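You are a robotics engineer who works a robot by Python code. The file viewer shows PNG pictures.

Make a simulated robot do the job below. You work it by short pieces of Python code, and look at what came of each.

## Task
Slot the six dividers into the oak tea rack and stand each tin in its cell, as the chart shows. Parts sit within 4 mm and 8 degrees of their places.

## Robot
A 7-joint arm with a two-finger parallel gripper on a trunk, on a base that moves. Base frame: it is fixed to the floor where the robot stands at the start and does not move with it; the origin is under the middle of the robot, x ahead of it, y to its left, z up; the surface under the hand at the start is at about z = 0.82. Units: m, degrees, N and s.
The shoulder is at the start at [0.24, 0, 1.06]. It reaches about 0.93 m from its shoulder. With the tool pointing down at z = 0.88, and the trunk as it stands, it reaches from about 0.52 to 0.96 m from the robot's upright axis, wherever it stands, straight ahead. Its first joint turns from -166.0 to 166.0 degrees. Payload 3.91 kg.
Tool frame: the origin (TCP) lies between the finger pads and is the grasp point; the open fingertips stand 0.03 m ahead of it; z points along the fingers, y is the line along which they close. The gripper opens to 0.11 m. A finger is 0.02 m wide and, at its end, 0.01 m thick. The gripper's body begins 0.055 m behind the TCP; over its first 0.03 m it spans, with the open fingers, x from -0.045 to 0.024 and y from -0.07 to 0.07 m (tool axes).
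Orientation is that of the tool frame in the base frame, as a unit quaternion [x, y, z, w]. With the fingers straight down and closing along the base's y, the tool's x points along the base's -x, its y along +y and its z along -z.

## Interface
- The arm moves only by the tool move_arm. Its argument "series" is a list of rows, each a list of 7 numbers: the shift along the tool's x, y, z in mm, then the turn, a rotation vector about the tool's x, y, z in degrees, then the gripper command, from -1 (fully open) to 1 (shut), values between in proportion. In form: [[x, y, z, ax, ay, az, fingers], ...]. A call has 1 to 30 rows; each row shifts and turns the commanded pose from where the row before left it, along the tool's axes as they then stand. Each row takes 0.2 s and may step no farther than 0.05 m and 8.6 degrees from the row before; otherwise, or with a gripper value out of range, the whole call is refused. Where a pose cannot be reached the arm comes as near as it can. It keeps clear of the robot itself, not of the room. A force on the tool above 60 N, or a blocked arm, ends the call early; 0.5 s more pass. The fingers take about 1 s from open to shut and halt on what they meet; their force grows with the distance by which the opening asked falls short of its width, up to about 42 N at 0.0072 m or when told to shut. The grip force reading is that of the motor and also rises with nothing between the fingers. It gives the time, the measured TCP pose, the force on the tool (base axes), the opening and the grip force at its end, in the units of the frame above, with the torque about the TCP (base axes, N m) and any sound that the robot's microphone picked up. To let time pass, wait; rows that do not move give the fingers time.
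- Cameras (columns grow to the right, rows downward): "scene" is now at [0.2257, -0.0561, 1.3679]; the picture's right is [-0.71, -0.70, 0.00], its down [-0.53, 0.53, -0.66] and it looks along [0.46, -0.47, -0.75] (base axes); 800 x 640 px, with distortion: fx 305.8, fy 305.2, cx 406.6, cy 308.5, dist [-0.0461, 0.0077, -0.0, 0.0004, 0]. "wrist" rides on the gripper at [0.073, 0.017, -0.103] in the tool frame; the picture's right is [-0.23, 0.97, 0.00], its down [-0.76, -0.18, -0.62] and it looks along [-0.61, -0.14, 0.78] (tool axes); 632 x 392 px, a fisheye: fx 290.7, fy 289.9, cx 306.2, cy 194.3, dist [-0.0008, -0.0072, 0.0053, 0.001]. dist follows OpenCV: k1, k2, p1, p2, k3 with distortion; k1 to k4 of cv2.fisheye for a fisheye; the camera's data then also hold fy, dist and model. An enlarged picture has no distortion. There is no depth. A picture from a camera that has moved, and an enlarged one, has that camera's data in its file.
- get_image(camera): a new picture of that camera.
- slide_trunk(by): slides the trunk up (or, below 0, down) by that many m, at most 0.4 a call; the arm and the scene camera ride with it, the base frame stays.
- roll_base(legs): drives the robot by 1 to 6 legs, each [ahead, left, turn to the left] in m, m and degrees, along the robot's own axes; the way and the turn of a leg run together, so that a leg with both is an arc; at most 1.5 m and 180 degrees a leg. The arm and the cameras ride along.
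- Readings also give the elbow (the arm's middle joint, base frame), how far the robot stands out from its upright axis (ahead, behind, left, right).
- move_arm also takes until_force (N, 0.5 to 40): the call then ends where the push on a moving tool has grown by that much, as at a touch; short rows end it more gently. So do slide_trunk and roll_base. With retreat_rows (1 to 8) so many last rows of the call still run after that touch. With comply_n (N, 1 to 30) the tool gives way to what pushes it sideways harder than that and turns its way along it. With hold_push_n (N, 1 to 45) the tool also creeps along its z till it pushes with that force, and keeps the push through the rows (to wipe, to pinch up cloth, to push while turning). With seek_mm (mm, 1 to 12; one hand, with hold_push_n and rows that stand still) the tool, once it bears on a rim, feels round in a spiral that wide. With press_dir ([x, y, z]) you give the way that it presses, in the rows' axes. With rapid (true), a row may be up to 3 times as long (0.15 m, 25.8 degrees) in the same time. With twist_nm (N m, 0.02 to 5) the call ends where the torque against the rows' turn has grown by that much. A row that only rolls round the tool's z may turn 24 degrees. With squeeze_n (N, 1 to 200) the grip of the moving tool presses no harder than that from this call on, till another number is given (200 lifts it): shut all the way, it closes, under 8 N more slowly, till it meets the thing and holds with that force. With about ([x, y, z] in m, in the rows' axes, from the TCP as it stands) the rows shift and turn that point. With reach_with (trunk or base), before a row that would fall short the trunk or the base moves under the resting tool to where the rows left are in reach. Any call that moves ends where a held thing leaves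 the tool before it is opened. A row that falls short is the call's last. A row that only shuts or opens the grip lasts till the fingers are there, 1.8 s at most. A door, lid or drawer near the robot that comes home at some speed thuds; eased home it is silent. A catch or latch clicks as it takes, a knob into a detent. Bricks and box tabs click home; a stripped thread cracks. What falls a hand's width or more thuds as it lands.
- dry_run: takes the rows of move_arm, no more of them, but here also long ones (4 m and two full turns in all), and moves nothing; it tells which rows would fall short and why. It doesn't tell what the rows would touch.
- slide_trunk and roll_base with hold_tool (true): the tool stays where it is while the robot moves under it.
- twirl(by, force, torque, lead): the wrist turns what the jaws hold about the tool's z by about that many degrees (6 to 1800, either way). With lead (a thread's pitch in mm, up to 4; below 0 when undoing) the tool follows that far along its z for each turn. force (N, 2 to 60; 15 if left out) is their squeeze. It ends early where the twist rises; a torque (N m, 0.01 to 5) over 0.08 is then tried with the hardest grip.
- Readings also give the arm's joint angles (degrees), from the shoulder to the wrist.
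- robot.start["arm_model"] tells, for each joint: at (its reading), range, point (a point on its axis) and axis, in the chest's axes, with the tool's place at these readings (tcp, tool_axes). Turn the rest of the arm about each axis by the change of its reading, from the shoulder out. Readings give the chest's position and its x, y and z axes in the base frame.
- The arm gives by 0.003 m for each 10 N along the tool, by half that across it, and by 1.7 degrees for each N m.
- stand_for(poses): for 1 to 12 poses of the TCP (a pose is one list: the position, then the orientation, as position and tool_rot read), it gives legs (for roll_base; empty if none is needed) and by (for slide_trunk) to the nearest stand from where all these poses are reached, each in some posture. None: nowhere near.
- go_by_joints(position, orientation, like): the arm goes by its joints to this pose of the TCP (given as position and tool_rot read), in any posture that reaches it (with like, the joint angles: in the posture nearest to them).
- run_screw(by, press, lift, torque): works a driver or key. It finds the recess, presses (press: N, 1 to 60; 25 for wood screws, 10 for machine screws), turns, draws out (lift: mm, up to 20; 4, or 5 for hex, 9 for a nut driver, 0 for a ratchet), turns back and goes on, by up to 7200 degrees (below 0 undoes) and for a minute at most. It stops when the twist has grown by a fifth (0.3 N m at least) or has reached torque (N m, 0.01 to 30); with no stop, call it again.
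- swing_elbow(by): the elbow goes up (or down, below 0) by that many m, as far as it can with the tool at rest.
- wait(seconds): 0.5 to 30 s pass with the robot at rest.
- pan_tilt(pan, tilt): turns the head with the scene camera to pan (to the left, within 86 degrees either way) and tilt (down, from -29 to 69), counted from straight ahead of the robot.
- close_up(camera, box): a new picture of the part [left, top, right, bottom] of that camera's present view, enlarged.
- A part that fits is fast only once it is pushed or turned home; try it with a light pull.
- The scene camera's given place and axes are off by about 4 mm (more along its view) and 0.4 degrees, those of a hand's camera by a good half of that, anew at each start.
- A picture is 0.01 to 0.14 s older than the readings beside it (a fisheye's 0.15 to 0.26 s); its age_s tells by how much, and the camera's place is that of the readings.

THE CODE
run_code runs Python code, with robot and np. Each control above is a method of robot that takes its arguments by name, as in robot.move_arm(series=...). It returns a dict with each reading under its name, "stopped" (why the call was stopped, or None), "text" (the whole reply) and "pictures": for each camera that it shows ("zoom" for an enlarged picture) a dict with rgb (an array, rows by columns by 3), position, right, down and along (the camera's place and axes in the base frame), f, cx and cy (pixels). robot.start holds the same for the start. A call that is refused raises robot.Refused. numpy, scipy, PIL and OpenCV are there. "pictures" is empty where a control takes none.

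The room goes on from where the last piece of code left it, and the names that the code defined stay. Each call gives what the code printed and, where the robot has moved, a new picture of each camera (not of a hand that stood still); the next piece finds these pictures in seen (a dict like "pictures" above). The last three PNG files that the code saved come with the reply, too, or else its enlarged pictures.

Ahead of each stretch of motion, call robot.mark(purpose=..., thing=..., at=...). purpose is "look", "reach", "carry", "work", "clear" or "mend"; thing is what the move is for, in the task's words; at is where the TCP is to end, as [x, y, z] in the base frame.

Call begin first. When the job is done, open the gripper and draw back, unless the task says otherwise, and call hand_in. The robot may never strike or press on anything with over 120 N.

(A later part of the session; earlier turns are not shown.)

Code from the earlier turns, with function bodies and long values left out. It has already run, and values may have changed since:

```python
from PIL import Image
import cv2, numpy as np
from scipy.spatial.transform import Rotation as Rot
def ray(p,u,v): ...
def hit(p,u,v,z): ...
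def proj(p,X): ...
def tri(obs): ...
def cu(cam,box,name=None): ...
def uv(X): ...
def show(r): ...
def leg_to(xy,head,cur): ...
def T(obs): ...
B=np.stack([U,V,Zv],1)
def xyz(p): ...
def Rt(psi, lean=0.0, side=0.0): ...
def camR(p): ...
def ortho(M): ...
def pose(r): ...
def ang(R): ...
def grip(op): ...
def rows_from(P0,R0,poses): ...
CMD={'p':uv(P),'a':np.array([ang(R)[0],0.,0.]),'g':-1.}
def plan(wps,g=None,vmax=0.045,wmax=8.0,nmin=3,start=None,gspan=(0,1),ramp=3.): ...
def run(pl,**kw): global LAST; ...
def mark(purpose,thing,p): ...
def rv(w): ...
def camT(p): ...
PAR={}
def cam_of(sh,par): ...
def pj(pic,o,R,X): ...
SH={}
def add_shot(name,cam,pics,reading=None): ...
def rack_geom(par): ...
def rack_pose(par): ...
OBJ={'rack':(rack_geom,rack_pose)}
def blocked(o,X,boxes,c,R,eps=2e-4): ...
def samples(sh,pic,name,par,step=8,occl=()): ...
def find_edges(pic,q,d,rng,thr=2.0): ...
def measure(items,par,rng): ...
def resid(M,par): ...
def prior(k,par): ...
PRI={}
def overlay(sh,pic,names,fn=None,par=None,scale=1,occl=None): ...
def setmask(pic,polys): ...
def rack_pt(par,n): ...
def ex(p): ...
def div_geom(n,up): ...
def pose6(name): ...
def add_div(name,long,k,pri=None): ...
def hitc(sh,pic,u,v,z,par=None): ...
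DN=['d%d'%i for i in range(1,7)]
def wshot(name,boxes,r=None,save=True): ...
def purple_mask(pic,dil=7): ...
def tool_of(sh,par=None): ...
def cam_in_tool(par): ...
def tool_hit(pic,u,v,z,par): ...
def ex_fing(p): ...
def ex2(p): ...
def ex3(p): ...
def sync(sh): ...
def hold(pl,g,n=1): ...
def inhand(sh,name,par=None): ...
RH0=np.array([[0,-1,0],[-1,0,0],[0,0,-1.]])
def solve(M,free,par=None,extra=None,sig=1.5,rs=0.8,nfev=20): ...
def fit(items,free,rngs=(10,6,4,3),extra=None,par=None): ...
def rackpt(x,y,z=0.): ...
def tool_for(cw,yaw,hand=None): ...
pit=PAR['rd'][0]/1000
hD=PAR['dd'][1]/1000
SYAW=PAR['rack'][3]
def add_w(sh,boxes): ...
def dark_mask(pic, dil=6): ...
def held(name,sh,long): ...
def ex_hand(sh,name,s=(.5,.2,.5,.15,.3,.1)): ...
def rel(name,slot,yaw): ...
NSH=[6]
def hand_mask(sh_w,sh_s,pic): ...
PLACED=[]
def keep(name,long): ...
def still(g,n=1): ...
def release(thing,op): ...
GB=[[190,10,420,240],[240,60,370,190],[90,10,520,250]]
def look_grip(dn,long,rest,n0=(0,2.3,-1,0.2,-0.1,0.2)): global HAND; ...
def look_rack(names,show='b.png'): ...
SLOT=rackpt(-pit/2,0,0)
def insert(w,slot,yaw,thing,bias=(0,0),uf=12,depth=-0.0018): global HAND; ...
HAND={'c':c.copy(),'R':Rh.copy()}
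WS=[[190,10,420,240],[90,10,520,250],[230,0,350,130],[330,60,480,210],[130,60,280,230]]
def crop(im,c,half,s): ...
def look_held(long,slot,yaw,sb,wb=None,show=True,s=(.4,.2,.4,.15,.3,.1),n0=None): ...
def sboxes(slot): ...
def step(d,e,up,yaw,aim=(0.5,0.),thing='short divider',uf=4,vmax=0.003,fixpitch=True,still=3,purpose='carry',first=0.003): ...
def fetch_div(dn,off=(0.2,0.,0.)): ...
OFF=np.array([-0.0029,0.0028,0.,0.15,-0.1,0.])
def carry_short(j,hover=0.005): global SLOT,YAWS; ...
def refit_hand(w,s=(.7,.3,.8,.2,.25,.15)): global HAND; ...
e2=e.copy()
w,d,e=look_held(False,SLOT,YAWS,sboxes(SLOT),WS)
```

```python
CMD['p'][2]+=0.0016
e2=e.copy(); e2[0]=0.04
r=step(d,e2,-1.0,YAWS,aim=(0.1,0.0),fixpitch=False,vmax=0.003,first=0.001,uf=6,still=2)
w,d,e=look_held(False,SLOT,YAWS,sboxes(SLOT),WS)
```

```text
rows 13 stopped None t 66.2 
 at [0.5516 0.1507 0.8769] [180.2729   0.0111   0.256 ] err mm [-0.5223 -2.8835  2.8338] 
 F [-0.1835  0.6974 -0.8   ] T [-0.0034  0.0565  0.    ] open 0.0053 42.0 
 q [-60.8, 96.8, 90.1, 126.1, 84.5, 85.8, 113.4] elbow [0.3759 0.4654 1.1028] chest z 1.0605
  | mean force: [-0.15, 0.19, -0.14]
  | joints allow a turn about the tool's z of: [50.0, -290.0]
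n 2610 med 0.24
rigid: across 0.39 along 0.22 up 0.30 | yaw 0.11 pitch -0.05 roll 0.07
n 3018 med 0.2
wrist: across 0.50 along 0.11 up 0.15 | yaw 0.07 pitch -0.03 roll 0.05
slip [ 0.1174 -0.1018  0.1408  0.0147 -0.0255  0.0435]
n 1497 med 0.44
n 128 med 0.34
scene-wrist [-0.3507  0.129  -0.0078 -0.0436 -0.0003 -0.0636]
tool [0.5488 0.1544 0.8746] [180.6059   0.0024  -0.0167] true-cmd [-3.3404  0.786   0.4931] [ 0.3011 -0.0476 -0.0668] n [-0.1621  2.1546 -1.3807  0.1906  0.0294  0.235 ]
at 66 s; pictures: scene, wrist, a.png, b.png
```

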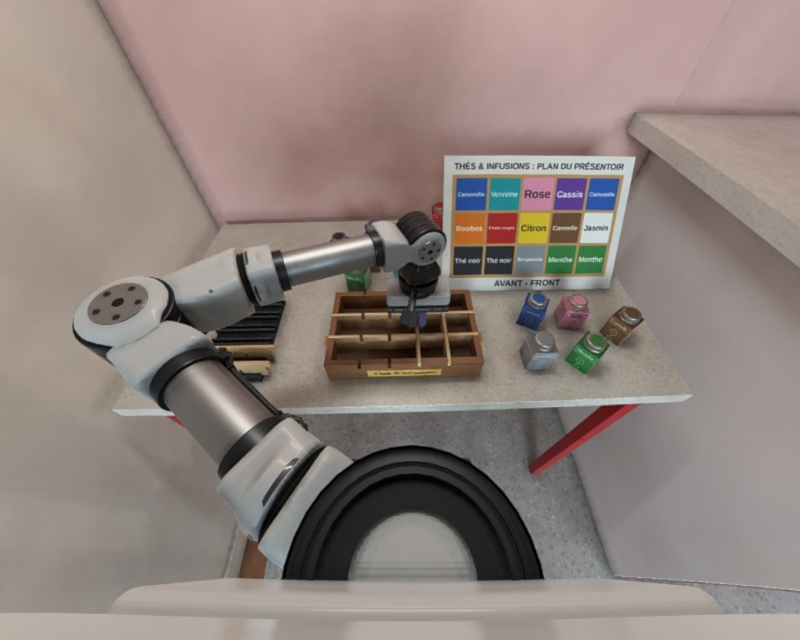

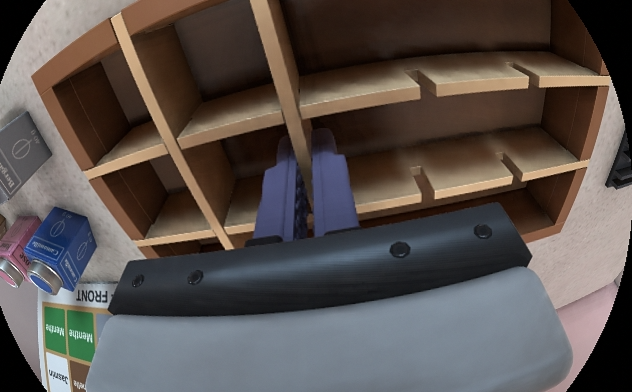

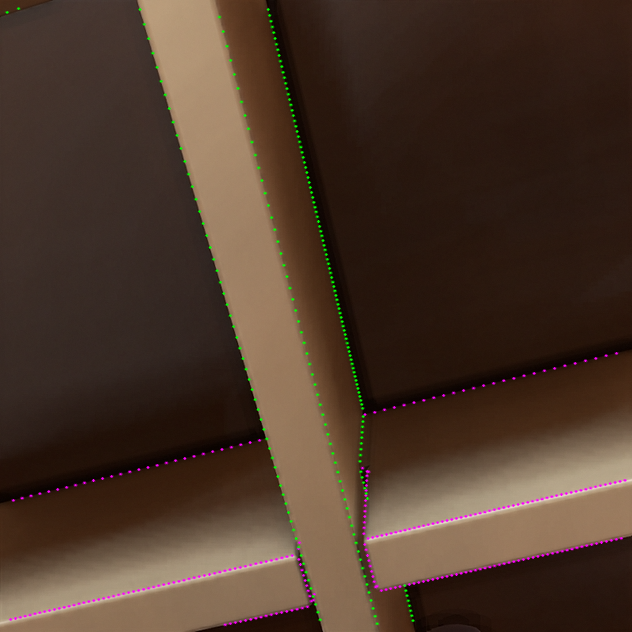

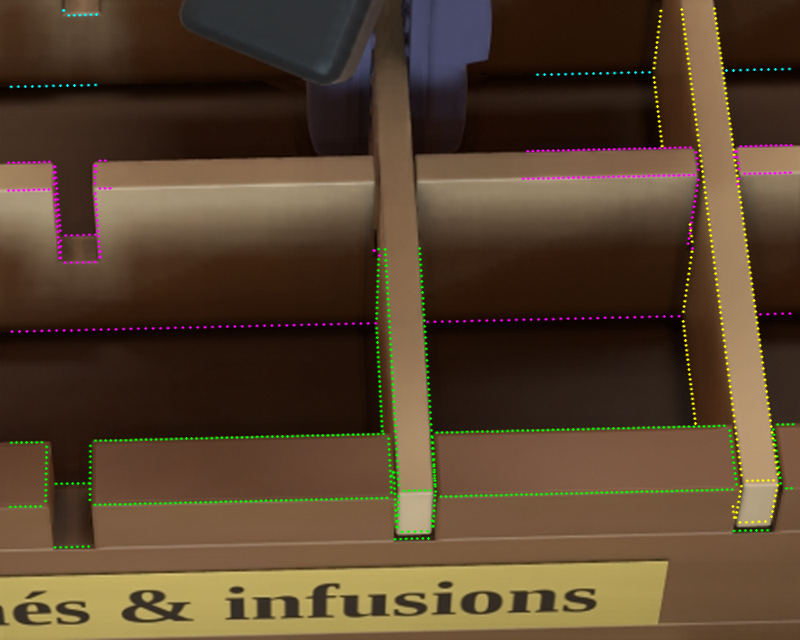

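```python
PAR['h'][2]-=0.5; keep('S2',False)
def fetch_div(dn,off=(0.2,-0.8,0.)):
    release('short divider',0.022)
    k=PAR[dn]; tg=np.array([(k[0]+off[0])/1000,(k[1]+off[1])/1000,(k[2]+off[2])/1000+0.006,270+k[3],0.0,0.0])
    p=CMD['p']; a=CMD['a']; mark('reach','short divider',tg)
    pl=plan([(p[0],p[1],0.903),(p[0],p[1]+0.02,0.932,*(a+(tg[3:]-a)*0.1)),(tg[0],tg[1]-0.025,0.932,*(a+(tg[3:]-a)*0.95)),(tg[0],tg[1],0.905,*tg[3:]),tg],vmax=0.04,ramp=4)
    return run(hold(hold(pl,CMD['g'],1),1.,2))
r=fetch_div('d2')
w=look_grip('d2',False,DN[:1],n0=(0.3,1.2,-1,0.2,-0.1,0.15))
look_rack(['LB','LF','S1','S2']); rel('LB',rackpt(pit/2,0,0),SYAW);rel('LF',rackpt(-pit/2,0,0),SYAW);rel('S2',SLOT,YAWS);
```

```text
rows 1 stopped None t 67.0 
 at [0.5503 0.1509 0.8762] [180.2729   0.0111   0.256 ] err mm [-1.8761 -2.7522  2.1338] 
 F [ 0.2569  0.4404 -0.6   ] T [-0.0008  0.0141  0.01  ] open 0.0221 0.0 
 q [-60.8, 96.7, 90.2, 126.1, 84.6, 85.7, 113.4] elbow [0.3745 0.466  1.1023] chest z 1.0605
  | mean force: [-0.19, -0.14, 0.69]
  | joints allow a turn about the tool's z of: [50.0, -290.0]
rows 20 stopped None t 71.7 
 at [0.4995 0.5261 0.8702] [270.1185   0.163    0.4282] err mm [-1.2447 -1.8332 -2.0638] 
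 F [-0.1581  0.2739  0.2   ] T [0.0199 0.0224 0.04  ] open 0.0052 41.7 
 q [-100.7, 96.6, 92.8, 106.9, 84.4, 85.0, 82.9] elbow [0.1385 0.5364 1.1005] chest z 1.0605
  | mean force: [0.08, -0.15, -0.03]
  | joints allow a turn about the tool's z of: [90.0, -250.0]
n 834 med 0.19
n 851 med 0.22
n 891 med 0.21
tool [0.4999 0.526  0.8696] [270.4211   0.0884   0.6035] true-cmd [-0.8341 -1.9541 -2.6315] [0.0876 0.0884 0.6035] n [ 0.6165  0.8266 -1.5962  0.105  -0.3162  0.1995]
part [500.1633 528.4469 866.7743   0.3956  -0.0196  -1.4963] was [500.5062 528.721  866.2638   0.3335  -0.0007  -0.5047]
in hand [-2.4823 -0.2794  2.8573] [ 0.8927 -0.0684  0.0267]
n 1748 med 0.4
n 3948 med 0.28
across 0.18 along 0.26 up -0.25 | yaw 0.08 pitch 0.05 roll 0.38
across 0.34 along 0.23 up -0.33 | yaw 0.06 pitch 0.10 roll 0.35
across 0.01 along 0.49 up -0.15 | yaw 0.01 pitch -0.04 roll -2.99
at 72 s; pictures: scene, wrist, a.png, b.png
```

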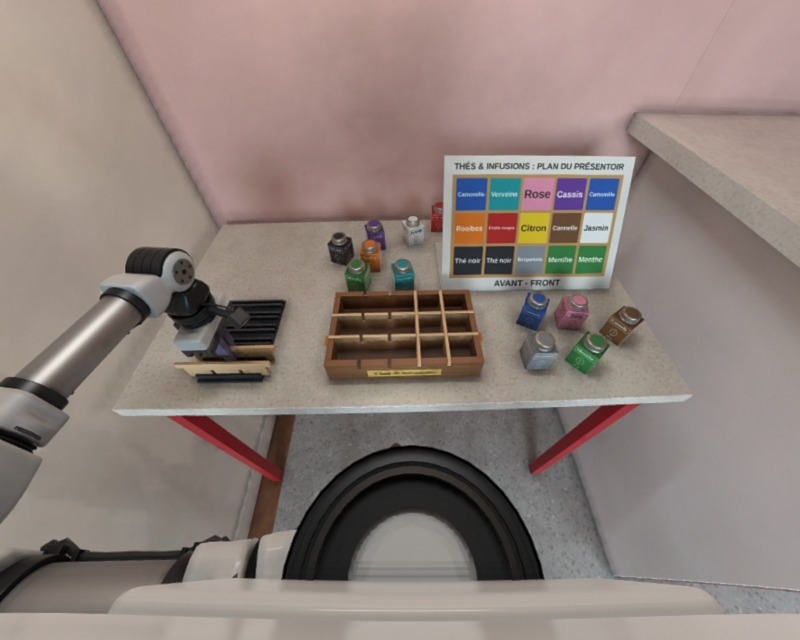

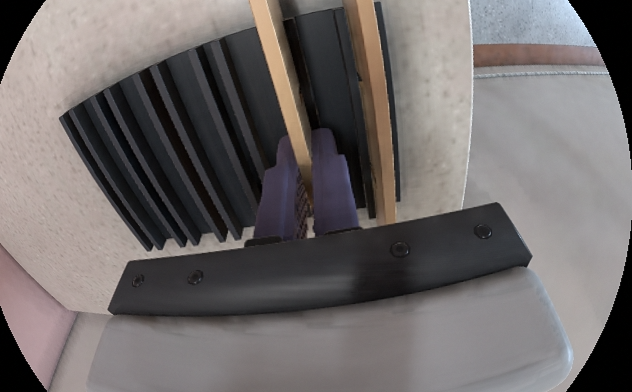

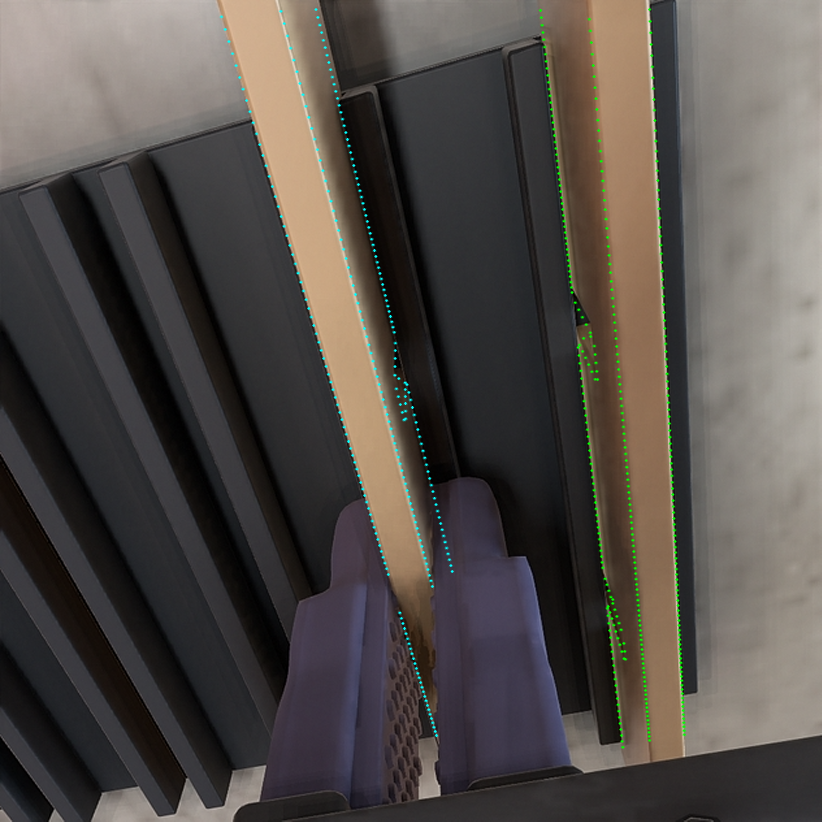

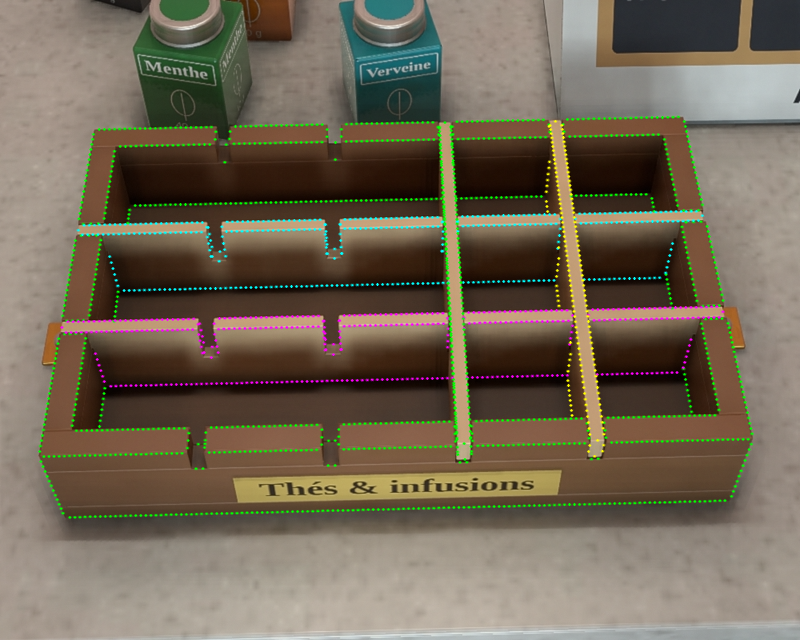

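```python
PAR['S2'][5]=0
for n in PLACED: PRI[n]=(np.r_[PAR[n][:5],0],np.array([.6,.6,.3,.3,.1,.2]))
HAND['c'][1]=-0.00027; HAND['R']=rv([-0.03,-0.05,0.1])@RH0
OFF=np.array([-0.0036,0.0006,-0.0007,0.25,-0.1,0.])
r=carry_short(0.5)
NPRED=np.array([-0.2,2.4,-1.5,0.15,0.,0.25])
w,d,e=look_held(False,SLOT,YAWS,sboxes(SLOT),WS)
```

```text
rows 19 stopped None t 75.6 
 at [0.5456 0.2072 0.9232] [180.0176  -0.188    0.4181] err mm [-2.7414 -2.6241  0.547 ] 
 F [-0.0664 -0.0748 -0.1   ] T [ 0.0058  0.0216 -0.03  ] open 0.0052 42.0 
 q [-69.9, 99.2, 83.4, 126.0, 78.7, 89.5, 122.1] elbow [0.324  0.4952 1.1229] chest z 1.0605
  | mean force: [0.38, 0.18, -0.37]
  | joints allow a turn about the tool's z of: [50.0, -200.0]
n 3393 med 0.29
rigid: across 0.64 along 0.03 up 50.31 | yaw -0.19 pitch 0.24 roll -0.29
n 3811 med 0.26
wrist: across 0.67 along 0.05 up 50.53 | yaw -0.16 pitch 0.20 roll -0.26
slip [-0.0188 -0.0357 -0.2175 -0.0326  0.041  -0.0286]
n 1869 med 0.36
n 197 med 0.61
scene-wrist [-1.1075  0.0974 -0.0139 -0.1549  0.0022 -0.1982]
tool [0.5445 0.21   0.923 ] [180.2764  -0.1912   0.3213] true-cmd [-3.7729  0.1829  0.3191] [ 0.0618 -0.3413  0.2914] n [-0.39    3.3455 -1.0201  0.0077 -0.0397  0.2777]
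at 76 s; pictures: scene, wrist, a.png, b.png
```

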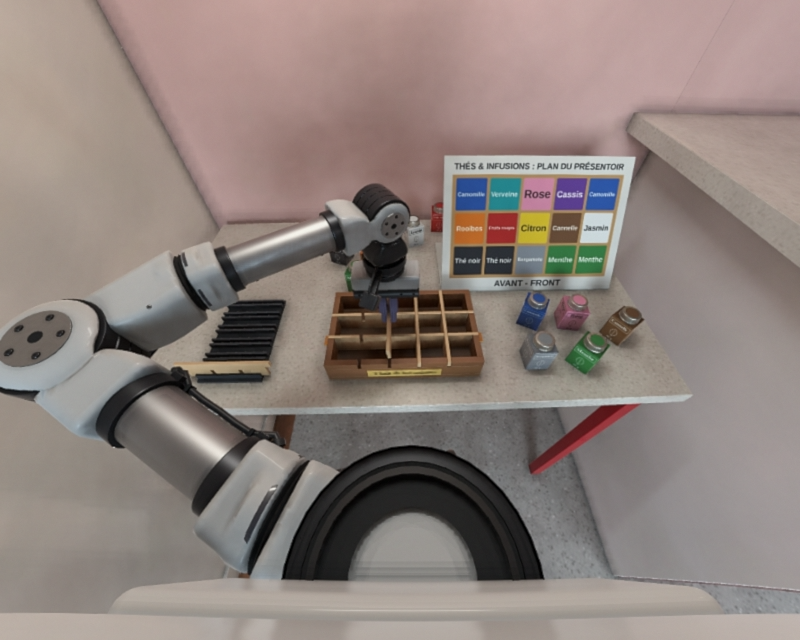

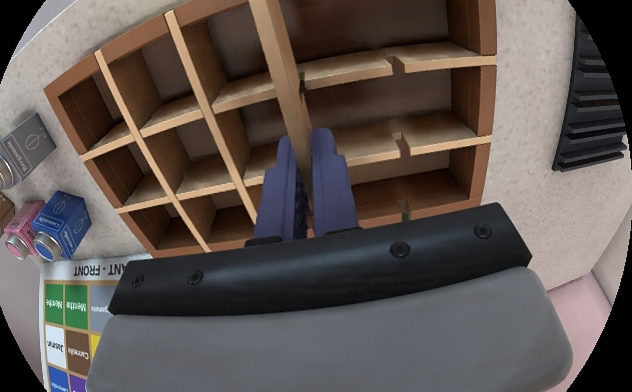

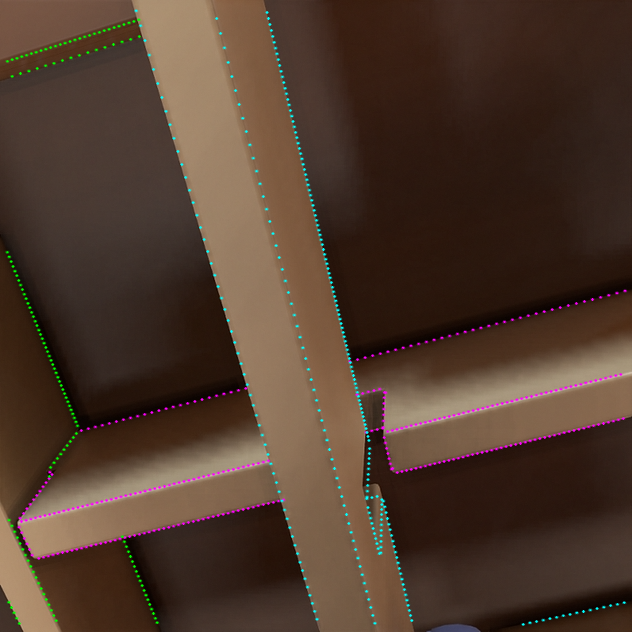

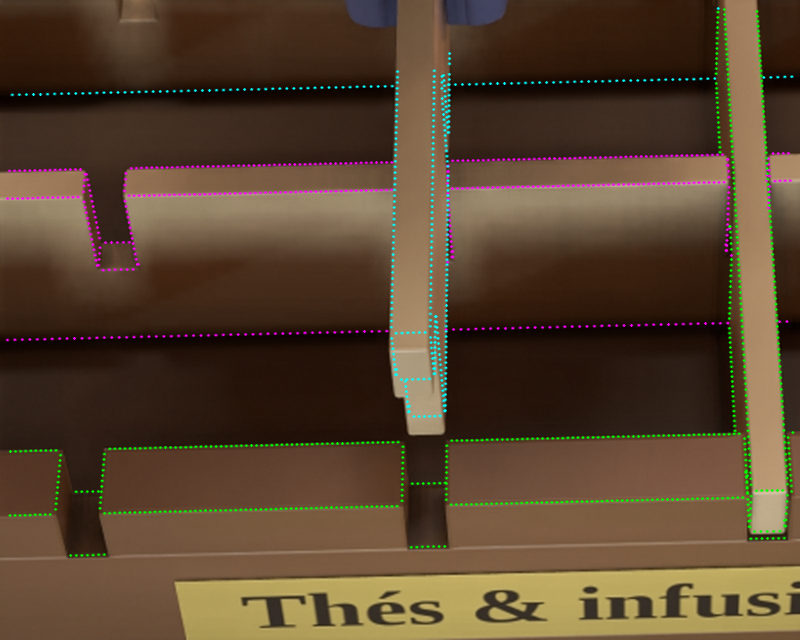

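```python
def rescan(w,xs=np.arange(-4,4.1,1.)):
    global HAND
    sc='s'+w[1:]; oc=['rack']+PLACED+['h']; H0={k:v.copy() for k,v in HAND.items()}; res=[]
    for dx in xs:
        HAND={'c':H0['c']+[dx/1000,0,0],'R':H0['R']}; held('h',w,False)
        import io,contextlib
        with contextlib.redirect_stdout(io.StringIO()):
            fit([(w,'h',oc)],['h'],rngs=(4,3),extra=ex_hand(w,'h',(1,.2,.5,.1,.1,.1)))
        M=measure([(w,'h',oc)],PAR,3); x=np.concatenate(resid(M,PAR))
        Ms=measure([(sc,'h',oc)],PAR,5); xs_=np.concatenate(resid(Ms,PAR))
        c,Rh=inhand(w,'h'); res.append(((np.abs(x)<0.8).sum(),(np.abs(xs_)<2.5).sum(),c*1000,Rh)); print(dx,res[-1][:3])
    HAND=H0; return res
res=rescan(w,np.arange(0,4.6,0.75))
```

```text
0.0 (np.int64(349), np.int64(144), array([-1.6358, -0.2952,  2.5857]))
0.75 (np.int64(373), np.int64(154), array([-0.674 , -0.3054,  2.667 ]))
1.5 (np.int64(373), np.int64(151), array([-0.6453, -0.3075,  2.6743]))
2.25 (np.int64(374), np.int64(153), array([-0.6297, -0.3063,  2.6689]))
3.0 (np.int64(372), np.int64(157), array([-0.5945, -0.3014,  2.6371]))
3.75 (np.int64(369), np.int64(184), array([ 0.8534, -0.2751,  2.5294]))
4.5 (np.int64(363), np.int64(180), array([ 1.3394, -0.2724,  2.514 ]))
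at 76 s; pictures: none, as the robot has not moved
```

```python
HAND={'c':res[2][2]/1000,'R':res[2][3]}; held('h',w,False); rel('h',SLOT,YAWS)
sc='s'+w[1:]; oc=['rack']+PLACED+['h']
im=overlay(w,SH[w]['pics'][1],oc,scale=4); Image.fromarray(im[4*70:4*330,4*180:4*420]).save('a.png')
im=overlay(w,SH[w]['pics'][2],oc,scale=3); Image.fromarray(im[3*350:3*600,3*260:3*460]).save('b.png')
im=overlay(sc,SH[sc]['pics'][1],oc,scale=3); Image.fromarray(im[3*270:3*570,3*300:3*560]).save('c.png')
```

```text
across 0.67 along -1.80 up 50.49 | yaw -0.15 pitch 0.23 roll -0.26
at 76 s; pictures: a.png, b.png, c.png
```

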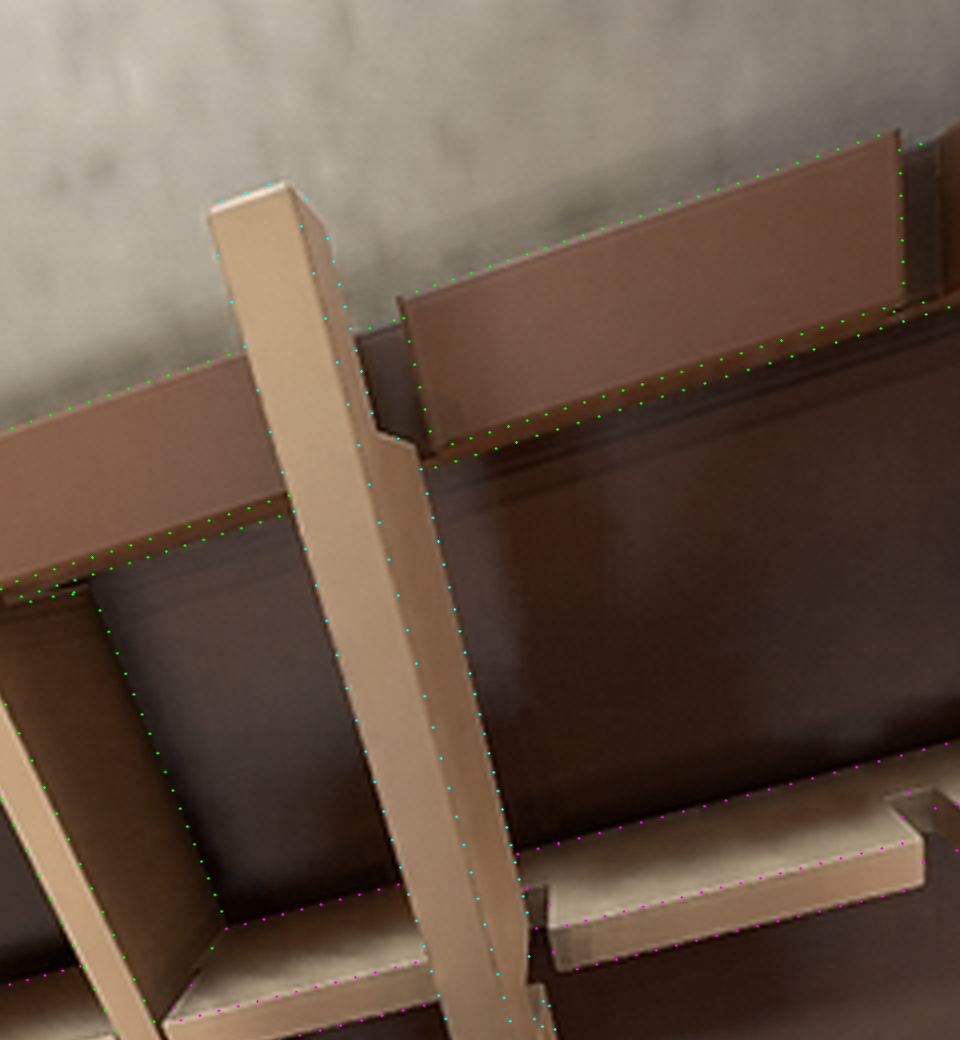

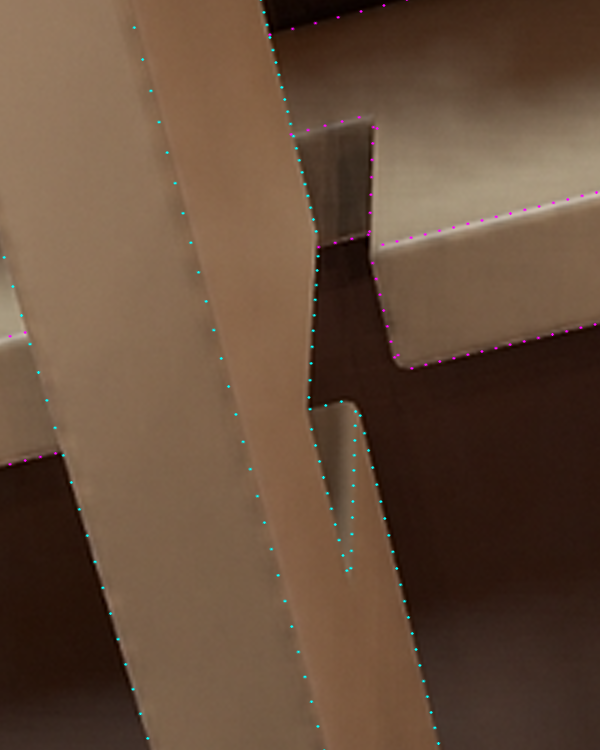

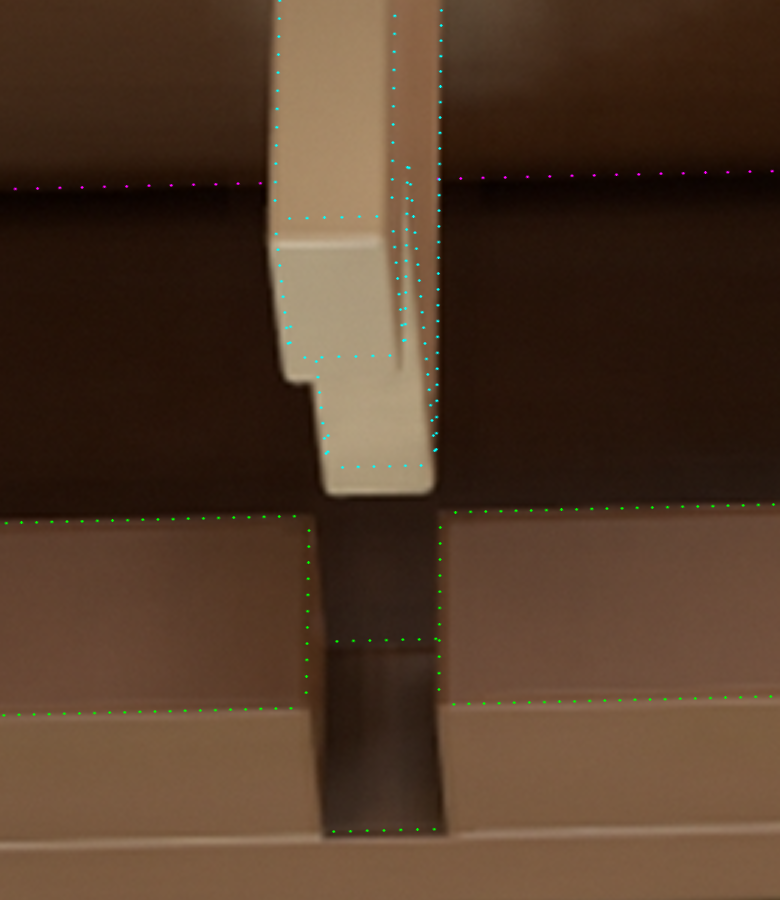

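```python
HAND['c']+=np.array([-0.0002,0,0.0008]); held('h',w,False); d,e=rel('h',SLOT,YAWS)
e2=e.copy(); e2[0]=0
r=step(d,e2,hD*1000-18.5,YAWS,aim=(-0.2,-0.1),fixpitch=False,vmax=0.004,first=0.001)
w,d,e=look_held(False,SLOT,YAWS,sboxes(SLOT),WS)
```

```text
across 0.68 along -1.60 up 49.69 | yaw -0.15 pitch 0.23 roll -0.26
rows 11 stopped stopped in row 10: the force on the tool changed by as much as was asked; the commanded pose now lies on the row's line, as far along as the tool got t 78.1 
 at [0.5482 0.2094 0.9007] [180.0176  -0.188    0.4181] err mm [-1.6064 -1.3001  1.9556] 
 F [-0.3487 -0.0917 -0.7   ] T [0.0407 0.0308 0.01  ] open 0.0052 41.6 
 q [-69.8, 97.6, 86.6, 126.1, 81.7, 88.0, 122.4] elbow [0.324  0.4959 1.1117] chest z 1.0605
  | mean force: [-1.52, 2.61, 0.54]
  | joints allow a turn about the tool's z of: [50.0, -300.0]
  | stopped in row 10: the force on the tool changed by as much as was asked; the commanded pose now lies on the row's line, as far along as the tool got
n 3068 med 0.29
rigid: across -2.70 along 0.43 up 25.27 | yaw -0.12 pitch 0.17 roll -0.26
n 3481 med 0.26
wrist: across -2.60 along 0.22 up 25.52 | yaw -0.17 pitch 0.05 roll -0.20
slip [ 0.2191 -0.1082 -0.2608 -0.0602  0.1178  0.0518]
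n 1689 med 0.38
n 180 med 0.32
scene-wrist [ 0.0639 -0.0193  0.0058 -0.1255 -0.0045 -0.2462]
tool [0.5466 0.2134 0.8985] [180.313   -0.133    0.3312] true-cmd [-3.2506  2.688  -0.195 ] [ 0.0983 -0.283   0.3013] n [-0.3194  4.1088 -2.0719 -0.0764  0.0326  0.2382]
at 78 s; pictures: scene, wrist, a.png, b.png
```

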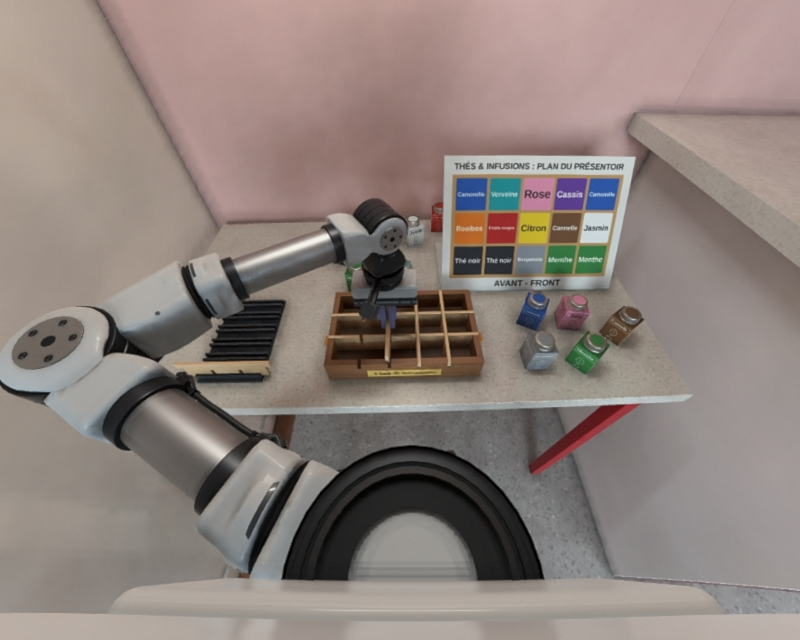

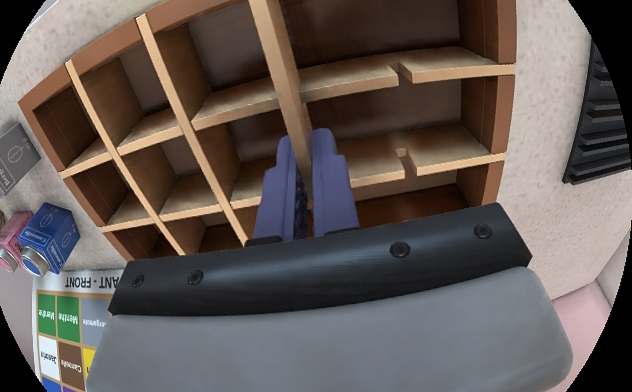

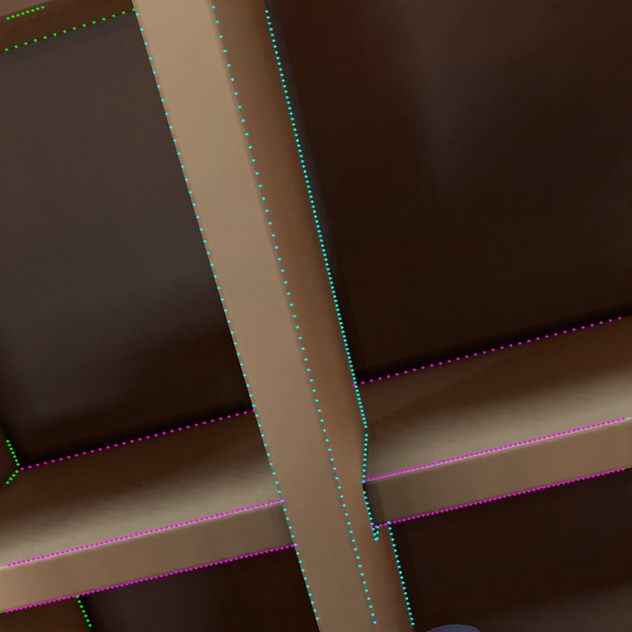

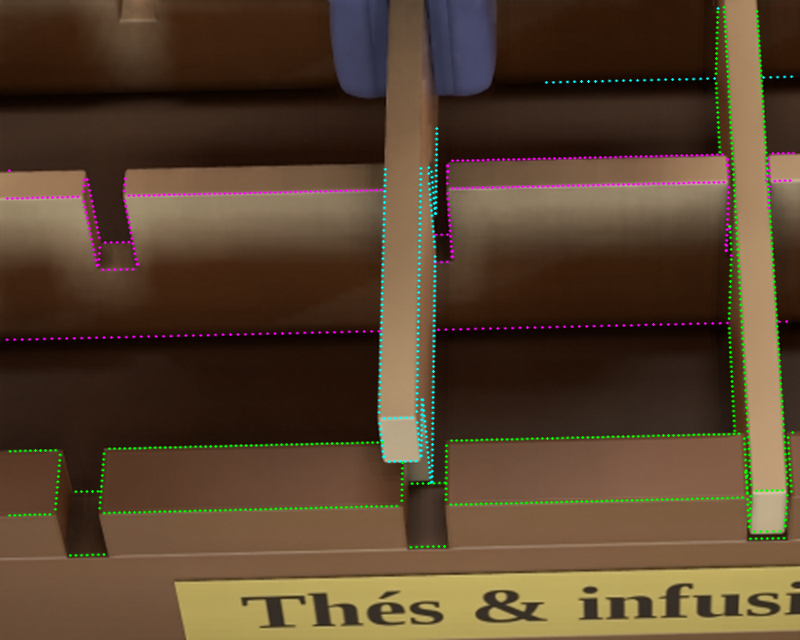

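```python
e2=e.copy(); e2[0]=0
r=step(d,e2,24.3,YAWS,aim=(-0.2,0.05),fixpitch=False,vmax=0.0015,uf=None)
w,d,e=look_held(False,SLOT,YAWS,sboxes(SLOT),WS)
```

```text
rows 6 stopped None t 79.4 
 at [0.5479 0.2077 0.899 ] [180.0176  -0.188    0.4181] err mm [-1.5642 -0.5178  1.221 ] 
 F [-0.1242 -0.2908  0.4   ] T [ 0.0008 -0.0141 -0.02  ] open 0.0052 42.5 
 q [-69.5, 97.5, 86.7, 126.2, 81.9, 87.8, 122.1] elbow [0.3265 0.4955 1.1085] chest z 1.0605
  | mean force: [0.07, 0.25, -0.05]
  | joints allow a turn about the tool's z of: [50.0, -300.0]
n 3095 med 0.27
rigid: across -0.34 along 0.38 up 24.22 | yaw -0.14 pitch 0.21 roll -0.26
n 3513 med 0.24
wrist: across -0.24 along 0.17 up 24.51 | yaw -0.20 pitch 0.04 roll -0.21
slip [ 0.2133 -0.1037 -0.2903 -0.061   0.1731  0.0593]
n 1684 med 0.37
n 179 med 0.4
scene-wrist [-0.0464  0.0157  0.0062 -0.0968 -0.0035 -0.2338]
tool [0.5465 0.211  0.8975] [180.2875  -0.1751   0.3322] true-cmd [-2.9264  2.825  -0.2756] [ 0.0729 -0.3251  0.3022] n [-1.1441  4.285  -1.2718 -0.0412  0.0239  0.1885]
at 79 s; pictures: scene, wrist, a.png, b.png
```

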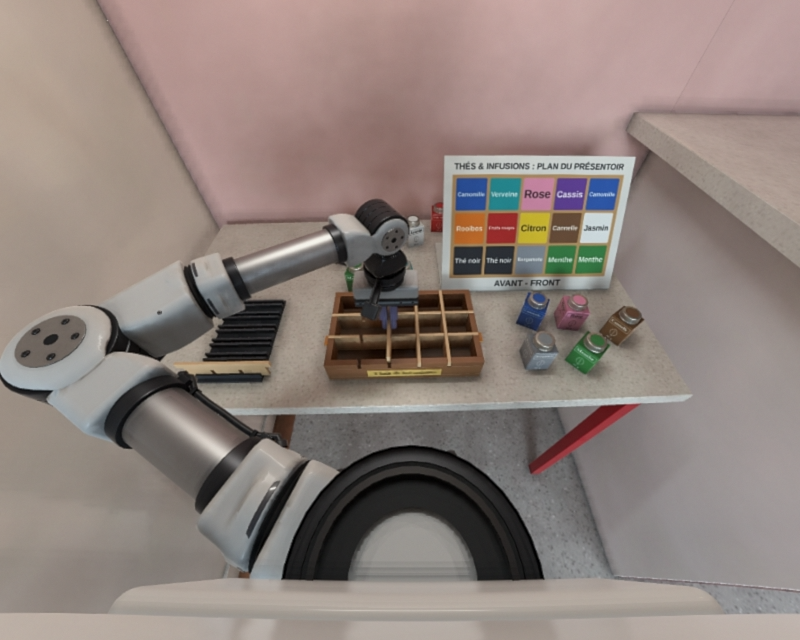

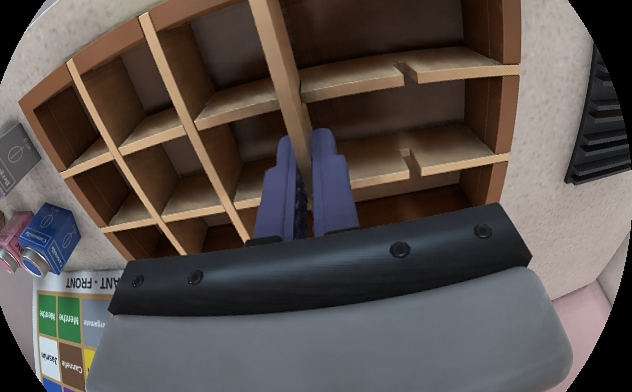

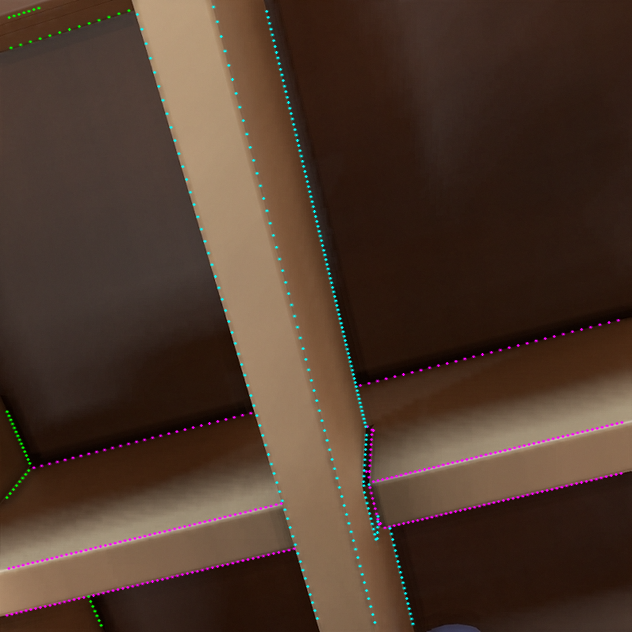

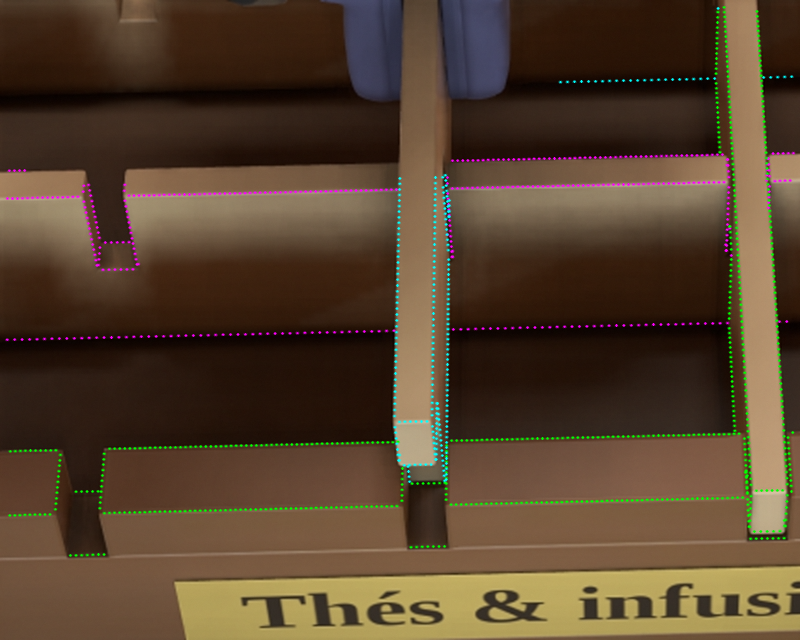

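```python
e2=e.copy(); e2[0]=0
r=step(d,e2,-1.3,YAWS,aim=(-0.25,0.25),fixpitch=False,vmax=0.003,first=0.001,uf=6,still=2)
w,d,e=look_held(False,SLOT,YAWS,sboxes(SLOT),WS)
```

```text
rows 12 stopped None t 82.0 
 at [0.5479 0.2065 0.8741] [180.1208   0.1731   0.4546] err mm [-1.4353 -1.6349  1.8429] 
 F [ 1.1547 -0.3558  2.5   ] T [0.0273 0.1362 0.04  ] open 0.0052 41.8 
 q [-69.2, 96.0, 90.0, 126.3, 84.9, 86.2, 121.7] elbow [0.3286 0.4988 1.0985] chest z 1.0605
  | mean force: [0.86, -0.26, 1.85]
  | joints allow a turn about the tool's z of: [50.0, -300.0]
n 2563 med 0.33
rigid: across 0.00 along 0.28 up -0.42 | yaw -0.03 pitch 0.01 roll -0.29
n 2968 med 0.29
wrist: across 0.12 along 0.10 up -0.13 | yaw -0.04 pitch -0.13 roll -0.28
slip [ 0.1863 -0.1166 -0.2889 -0.0071  0.1403  0.015 ]
n 1488 med 0.36
n 114 med 0.31
scene-wrist [ 0.0408 -0.2586  0.0018 -0.052  -0.0013 -0.0834]
tool [0.5464 0.2107 0.8729] [180.4023   0.0277   0.3544] true-cmd [-2.8855  2.5681  0.609 ] [ 0.1876 -0.1223  0.3244] n [-0.6451  4.2777 -1.4585 -0.0478 -0.0732  0.25  ]
at 82 s; pictures: scene, wrist, a.png, b.png
```

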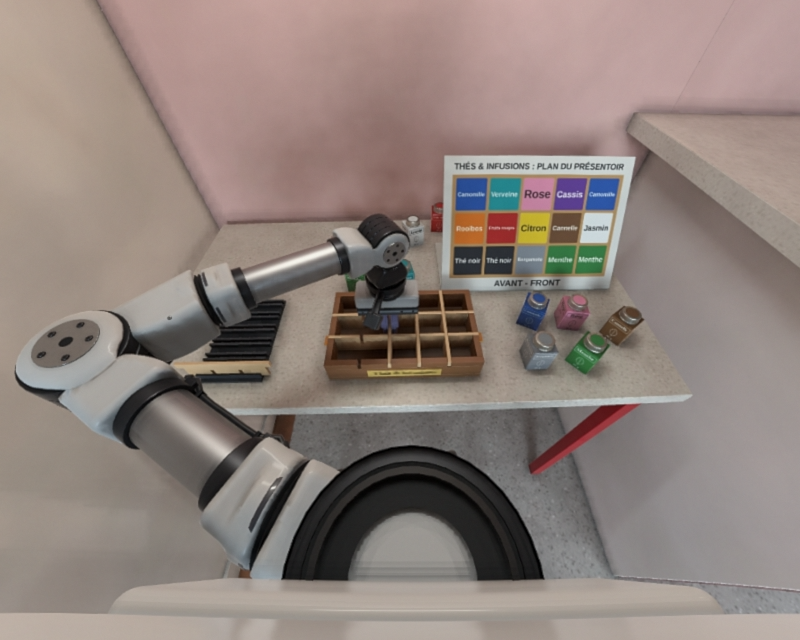

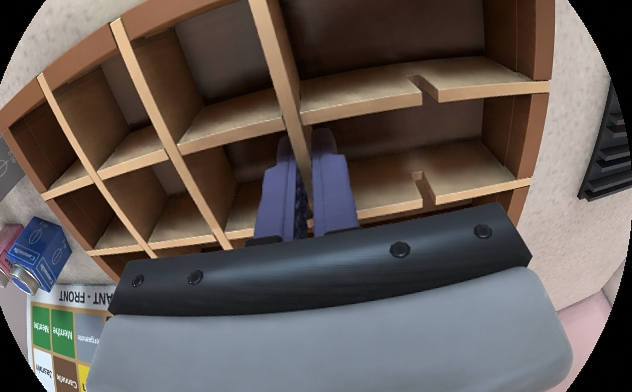

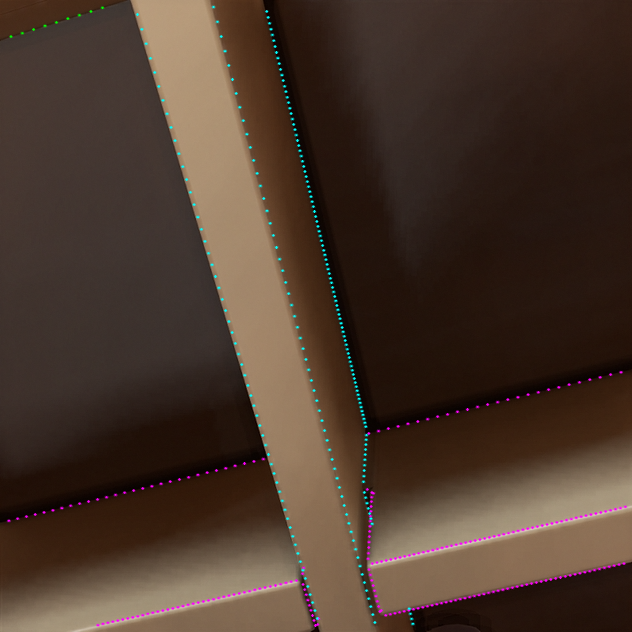

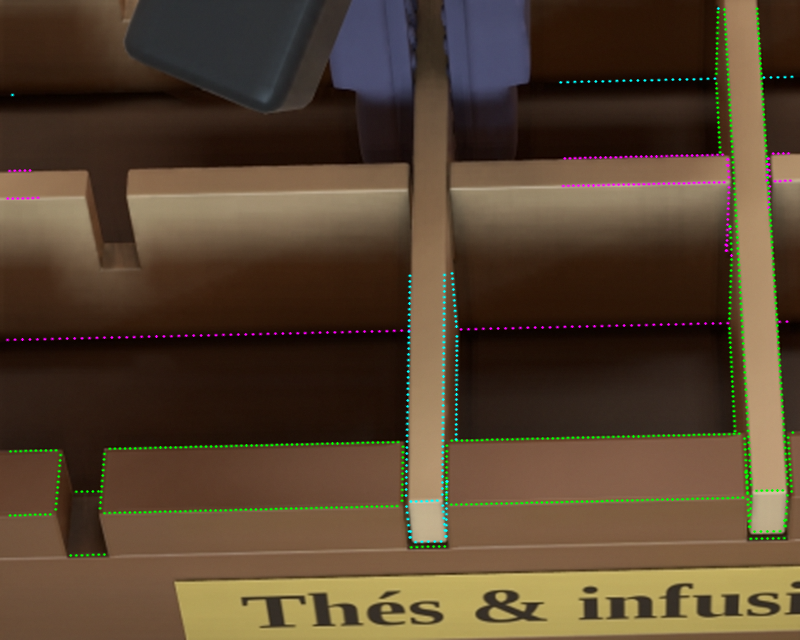

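```python
keep('S3',False); PRI['S3']=(np.r_[PAR['S3'][:5],0],np.array([.6,.6,.3,.3,.1,.2]))
r=fetch_div('d1',off=(0.3,-0.3,1.5))
NSH[0]+=1; w='w%d'%NSH[0]; add_w(w,GB); PAR['n_'+w][:]=(0.3,1.5,-1.2,0.15,-0.15,0.2)
o,R=tool_of(w); print(o,ang(B@R))
c,Ro=OBJ['d1'][1](PAR); c=R.T@(c-o); c[1]=-0.00028
Rh=R.T@Ro; pitch0=Rot.from_matrix(Rh@RH0.T).as_rotvec(degrees=True)[1]
HAND={'c':c,'R':rv([-0.03,pitch0,0.1])@RH0}; print(c*1000,pitch0)
H0={k:v.copy() for k,v in HAND.items()}
import io,contextlib
for dx in(-3,-1.5,0,1.5,3):
    HAND={'c':H0['c']+[dx/1000,0,0],'R':H0['R']}; held('h',w,False)
    with contextlib.redirect_stdout(io.StringIO()):
        fit([(w,'h',['h'])],['h'],rngs=(5,3),extra=ex_hand(w,'h',(2,.2,1,.1,.15,.1)))
    x=np.concatenate(resid(measure([(w,'h',['h'])],PAR,3),PAR)); print(dx,(np.abs(x)<0.8).sum(),inhand(w,'h')[0]*1000)
HAND=H0; held('h',w,False); overlay(w,SH[w]['pics'][2],['h'],'a.png',scale=2)
look_rack(['LB','LF','S1','S2','S3']); rel('LB',rackpt(pit/2,0,0),SYAW);rel('LF',rackpt(-pit/2,0,0),SYAW);rel('S3',SLOT,YAWS);
```

```text
rows 1 stopped None t 82.8 
 at [0.5477 0.206  0.8735] [180.1208   0.1731   0.4546] err mm [-1.6175 -2.1417  1.2429] 
 F [-0.3402 -0.2329  0.3   ] T [ 0.0075 -0.0066  0.02  ] open 0.0223 0.0 
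 q [-69.2, 95.9, 90.1, 126.4, 85.0, 86.1, 121.6] elbow [0.331  0.4957 1.0989] chest z 1.0605
  | mean force: [0.57, -0.06, 1.18]
  | joints allow a turn about the tool's z of: [50.0, -300.0]
rows 20 stopped None t 87.5 
 at [0.4645 0.5266 0.8725] [270.1583   0.4184   0.454 ] err mm [-0.4525 -1.8358 -1.2877] 
 F [ 0.0748 -0.0664  0.5   ] T [-0.0158  0.0274  0.    ] open 0.0053 42.3 
 q [-106.5, 96.9, 92.2, 111.8, 84.2, 85.0, 83.6] elbow [0.1019 0.5322 1.1027] chest z 1.0605
  | mean force: [0.07, 0.04, -0.14]
  | joints allow a turn about the tool's z of: [80.0, -250.0]
[0.463  0.5274 0.8714] [270.5435   0.0928   0.4958]
[-1.3402 -0.28    5.1125] -0.10569448791423126
-3 281 [-5.5582 -0.8327  8.0445]
-1.5 287 [-3.7985 -0.7967  7.8766]
0 303 [-1.7806 -0.8261  8.0465]
1.5 295 [-1.3263 -0.8066  7.9095]
3 300 [ 0.4009 -0.8585  8.2364]
n 1731 med 0.39
n 4241 med 0.28
across 0.08 along -0.19 up -0.12 | yaw 0.06 pitch 0.04 roll 0.27
across 0.21 along -0.13 up -0.18 | yaw 0.06 pitch 0.09 roll 0.26
across 0.25 along 0.61 up -0.37 | yaw -0.03 pitch 0.00 roll 0.06
at 88 s; pictures: scene, wrist, a.png, b.png
```

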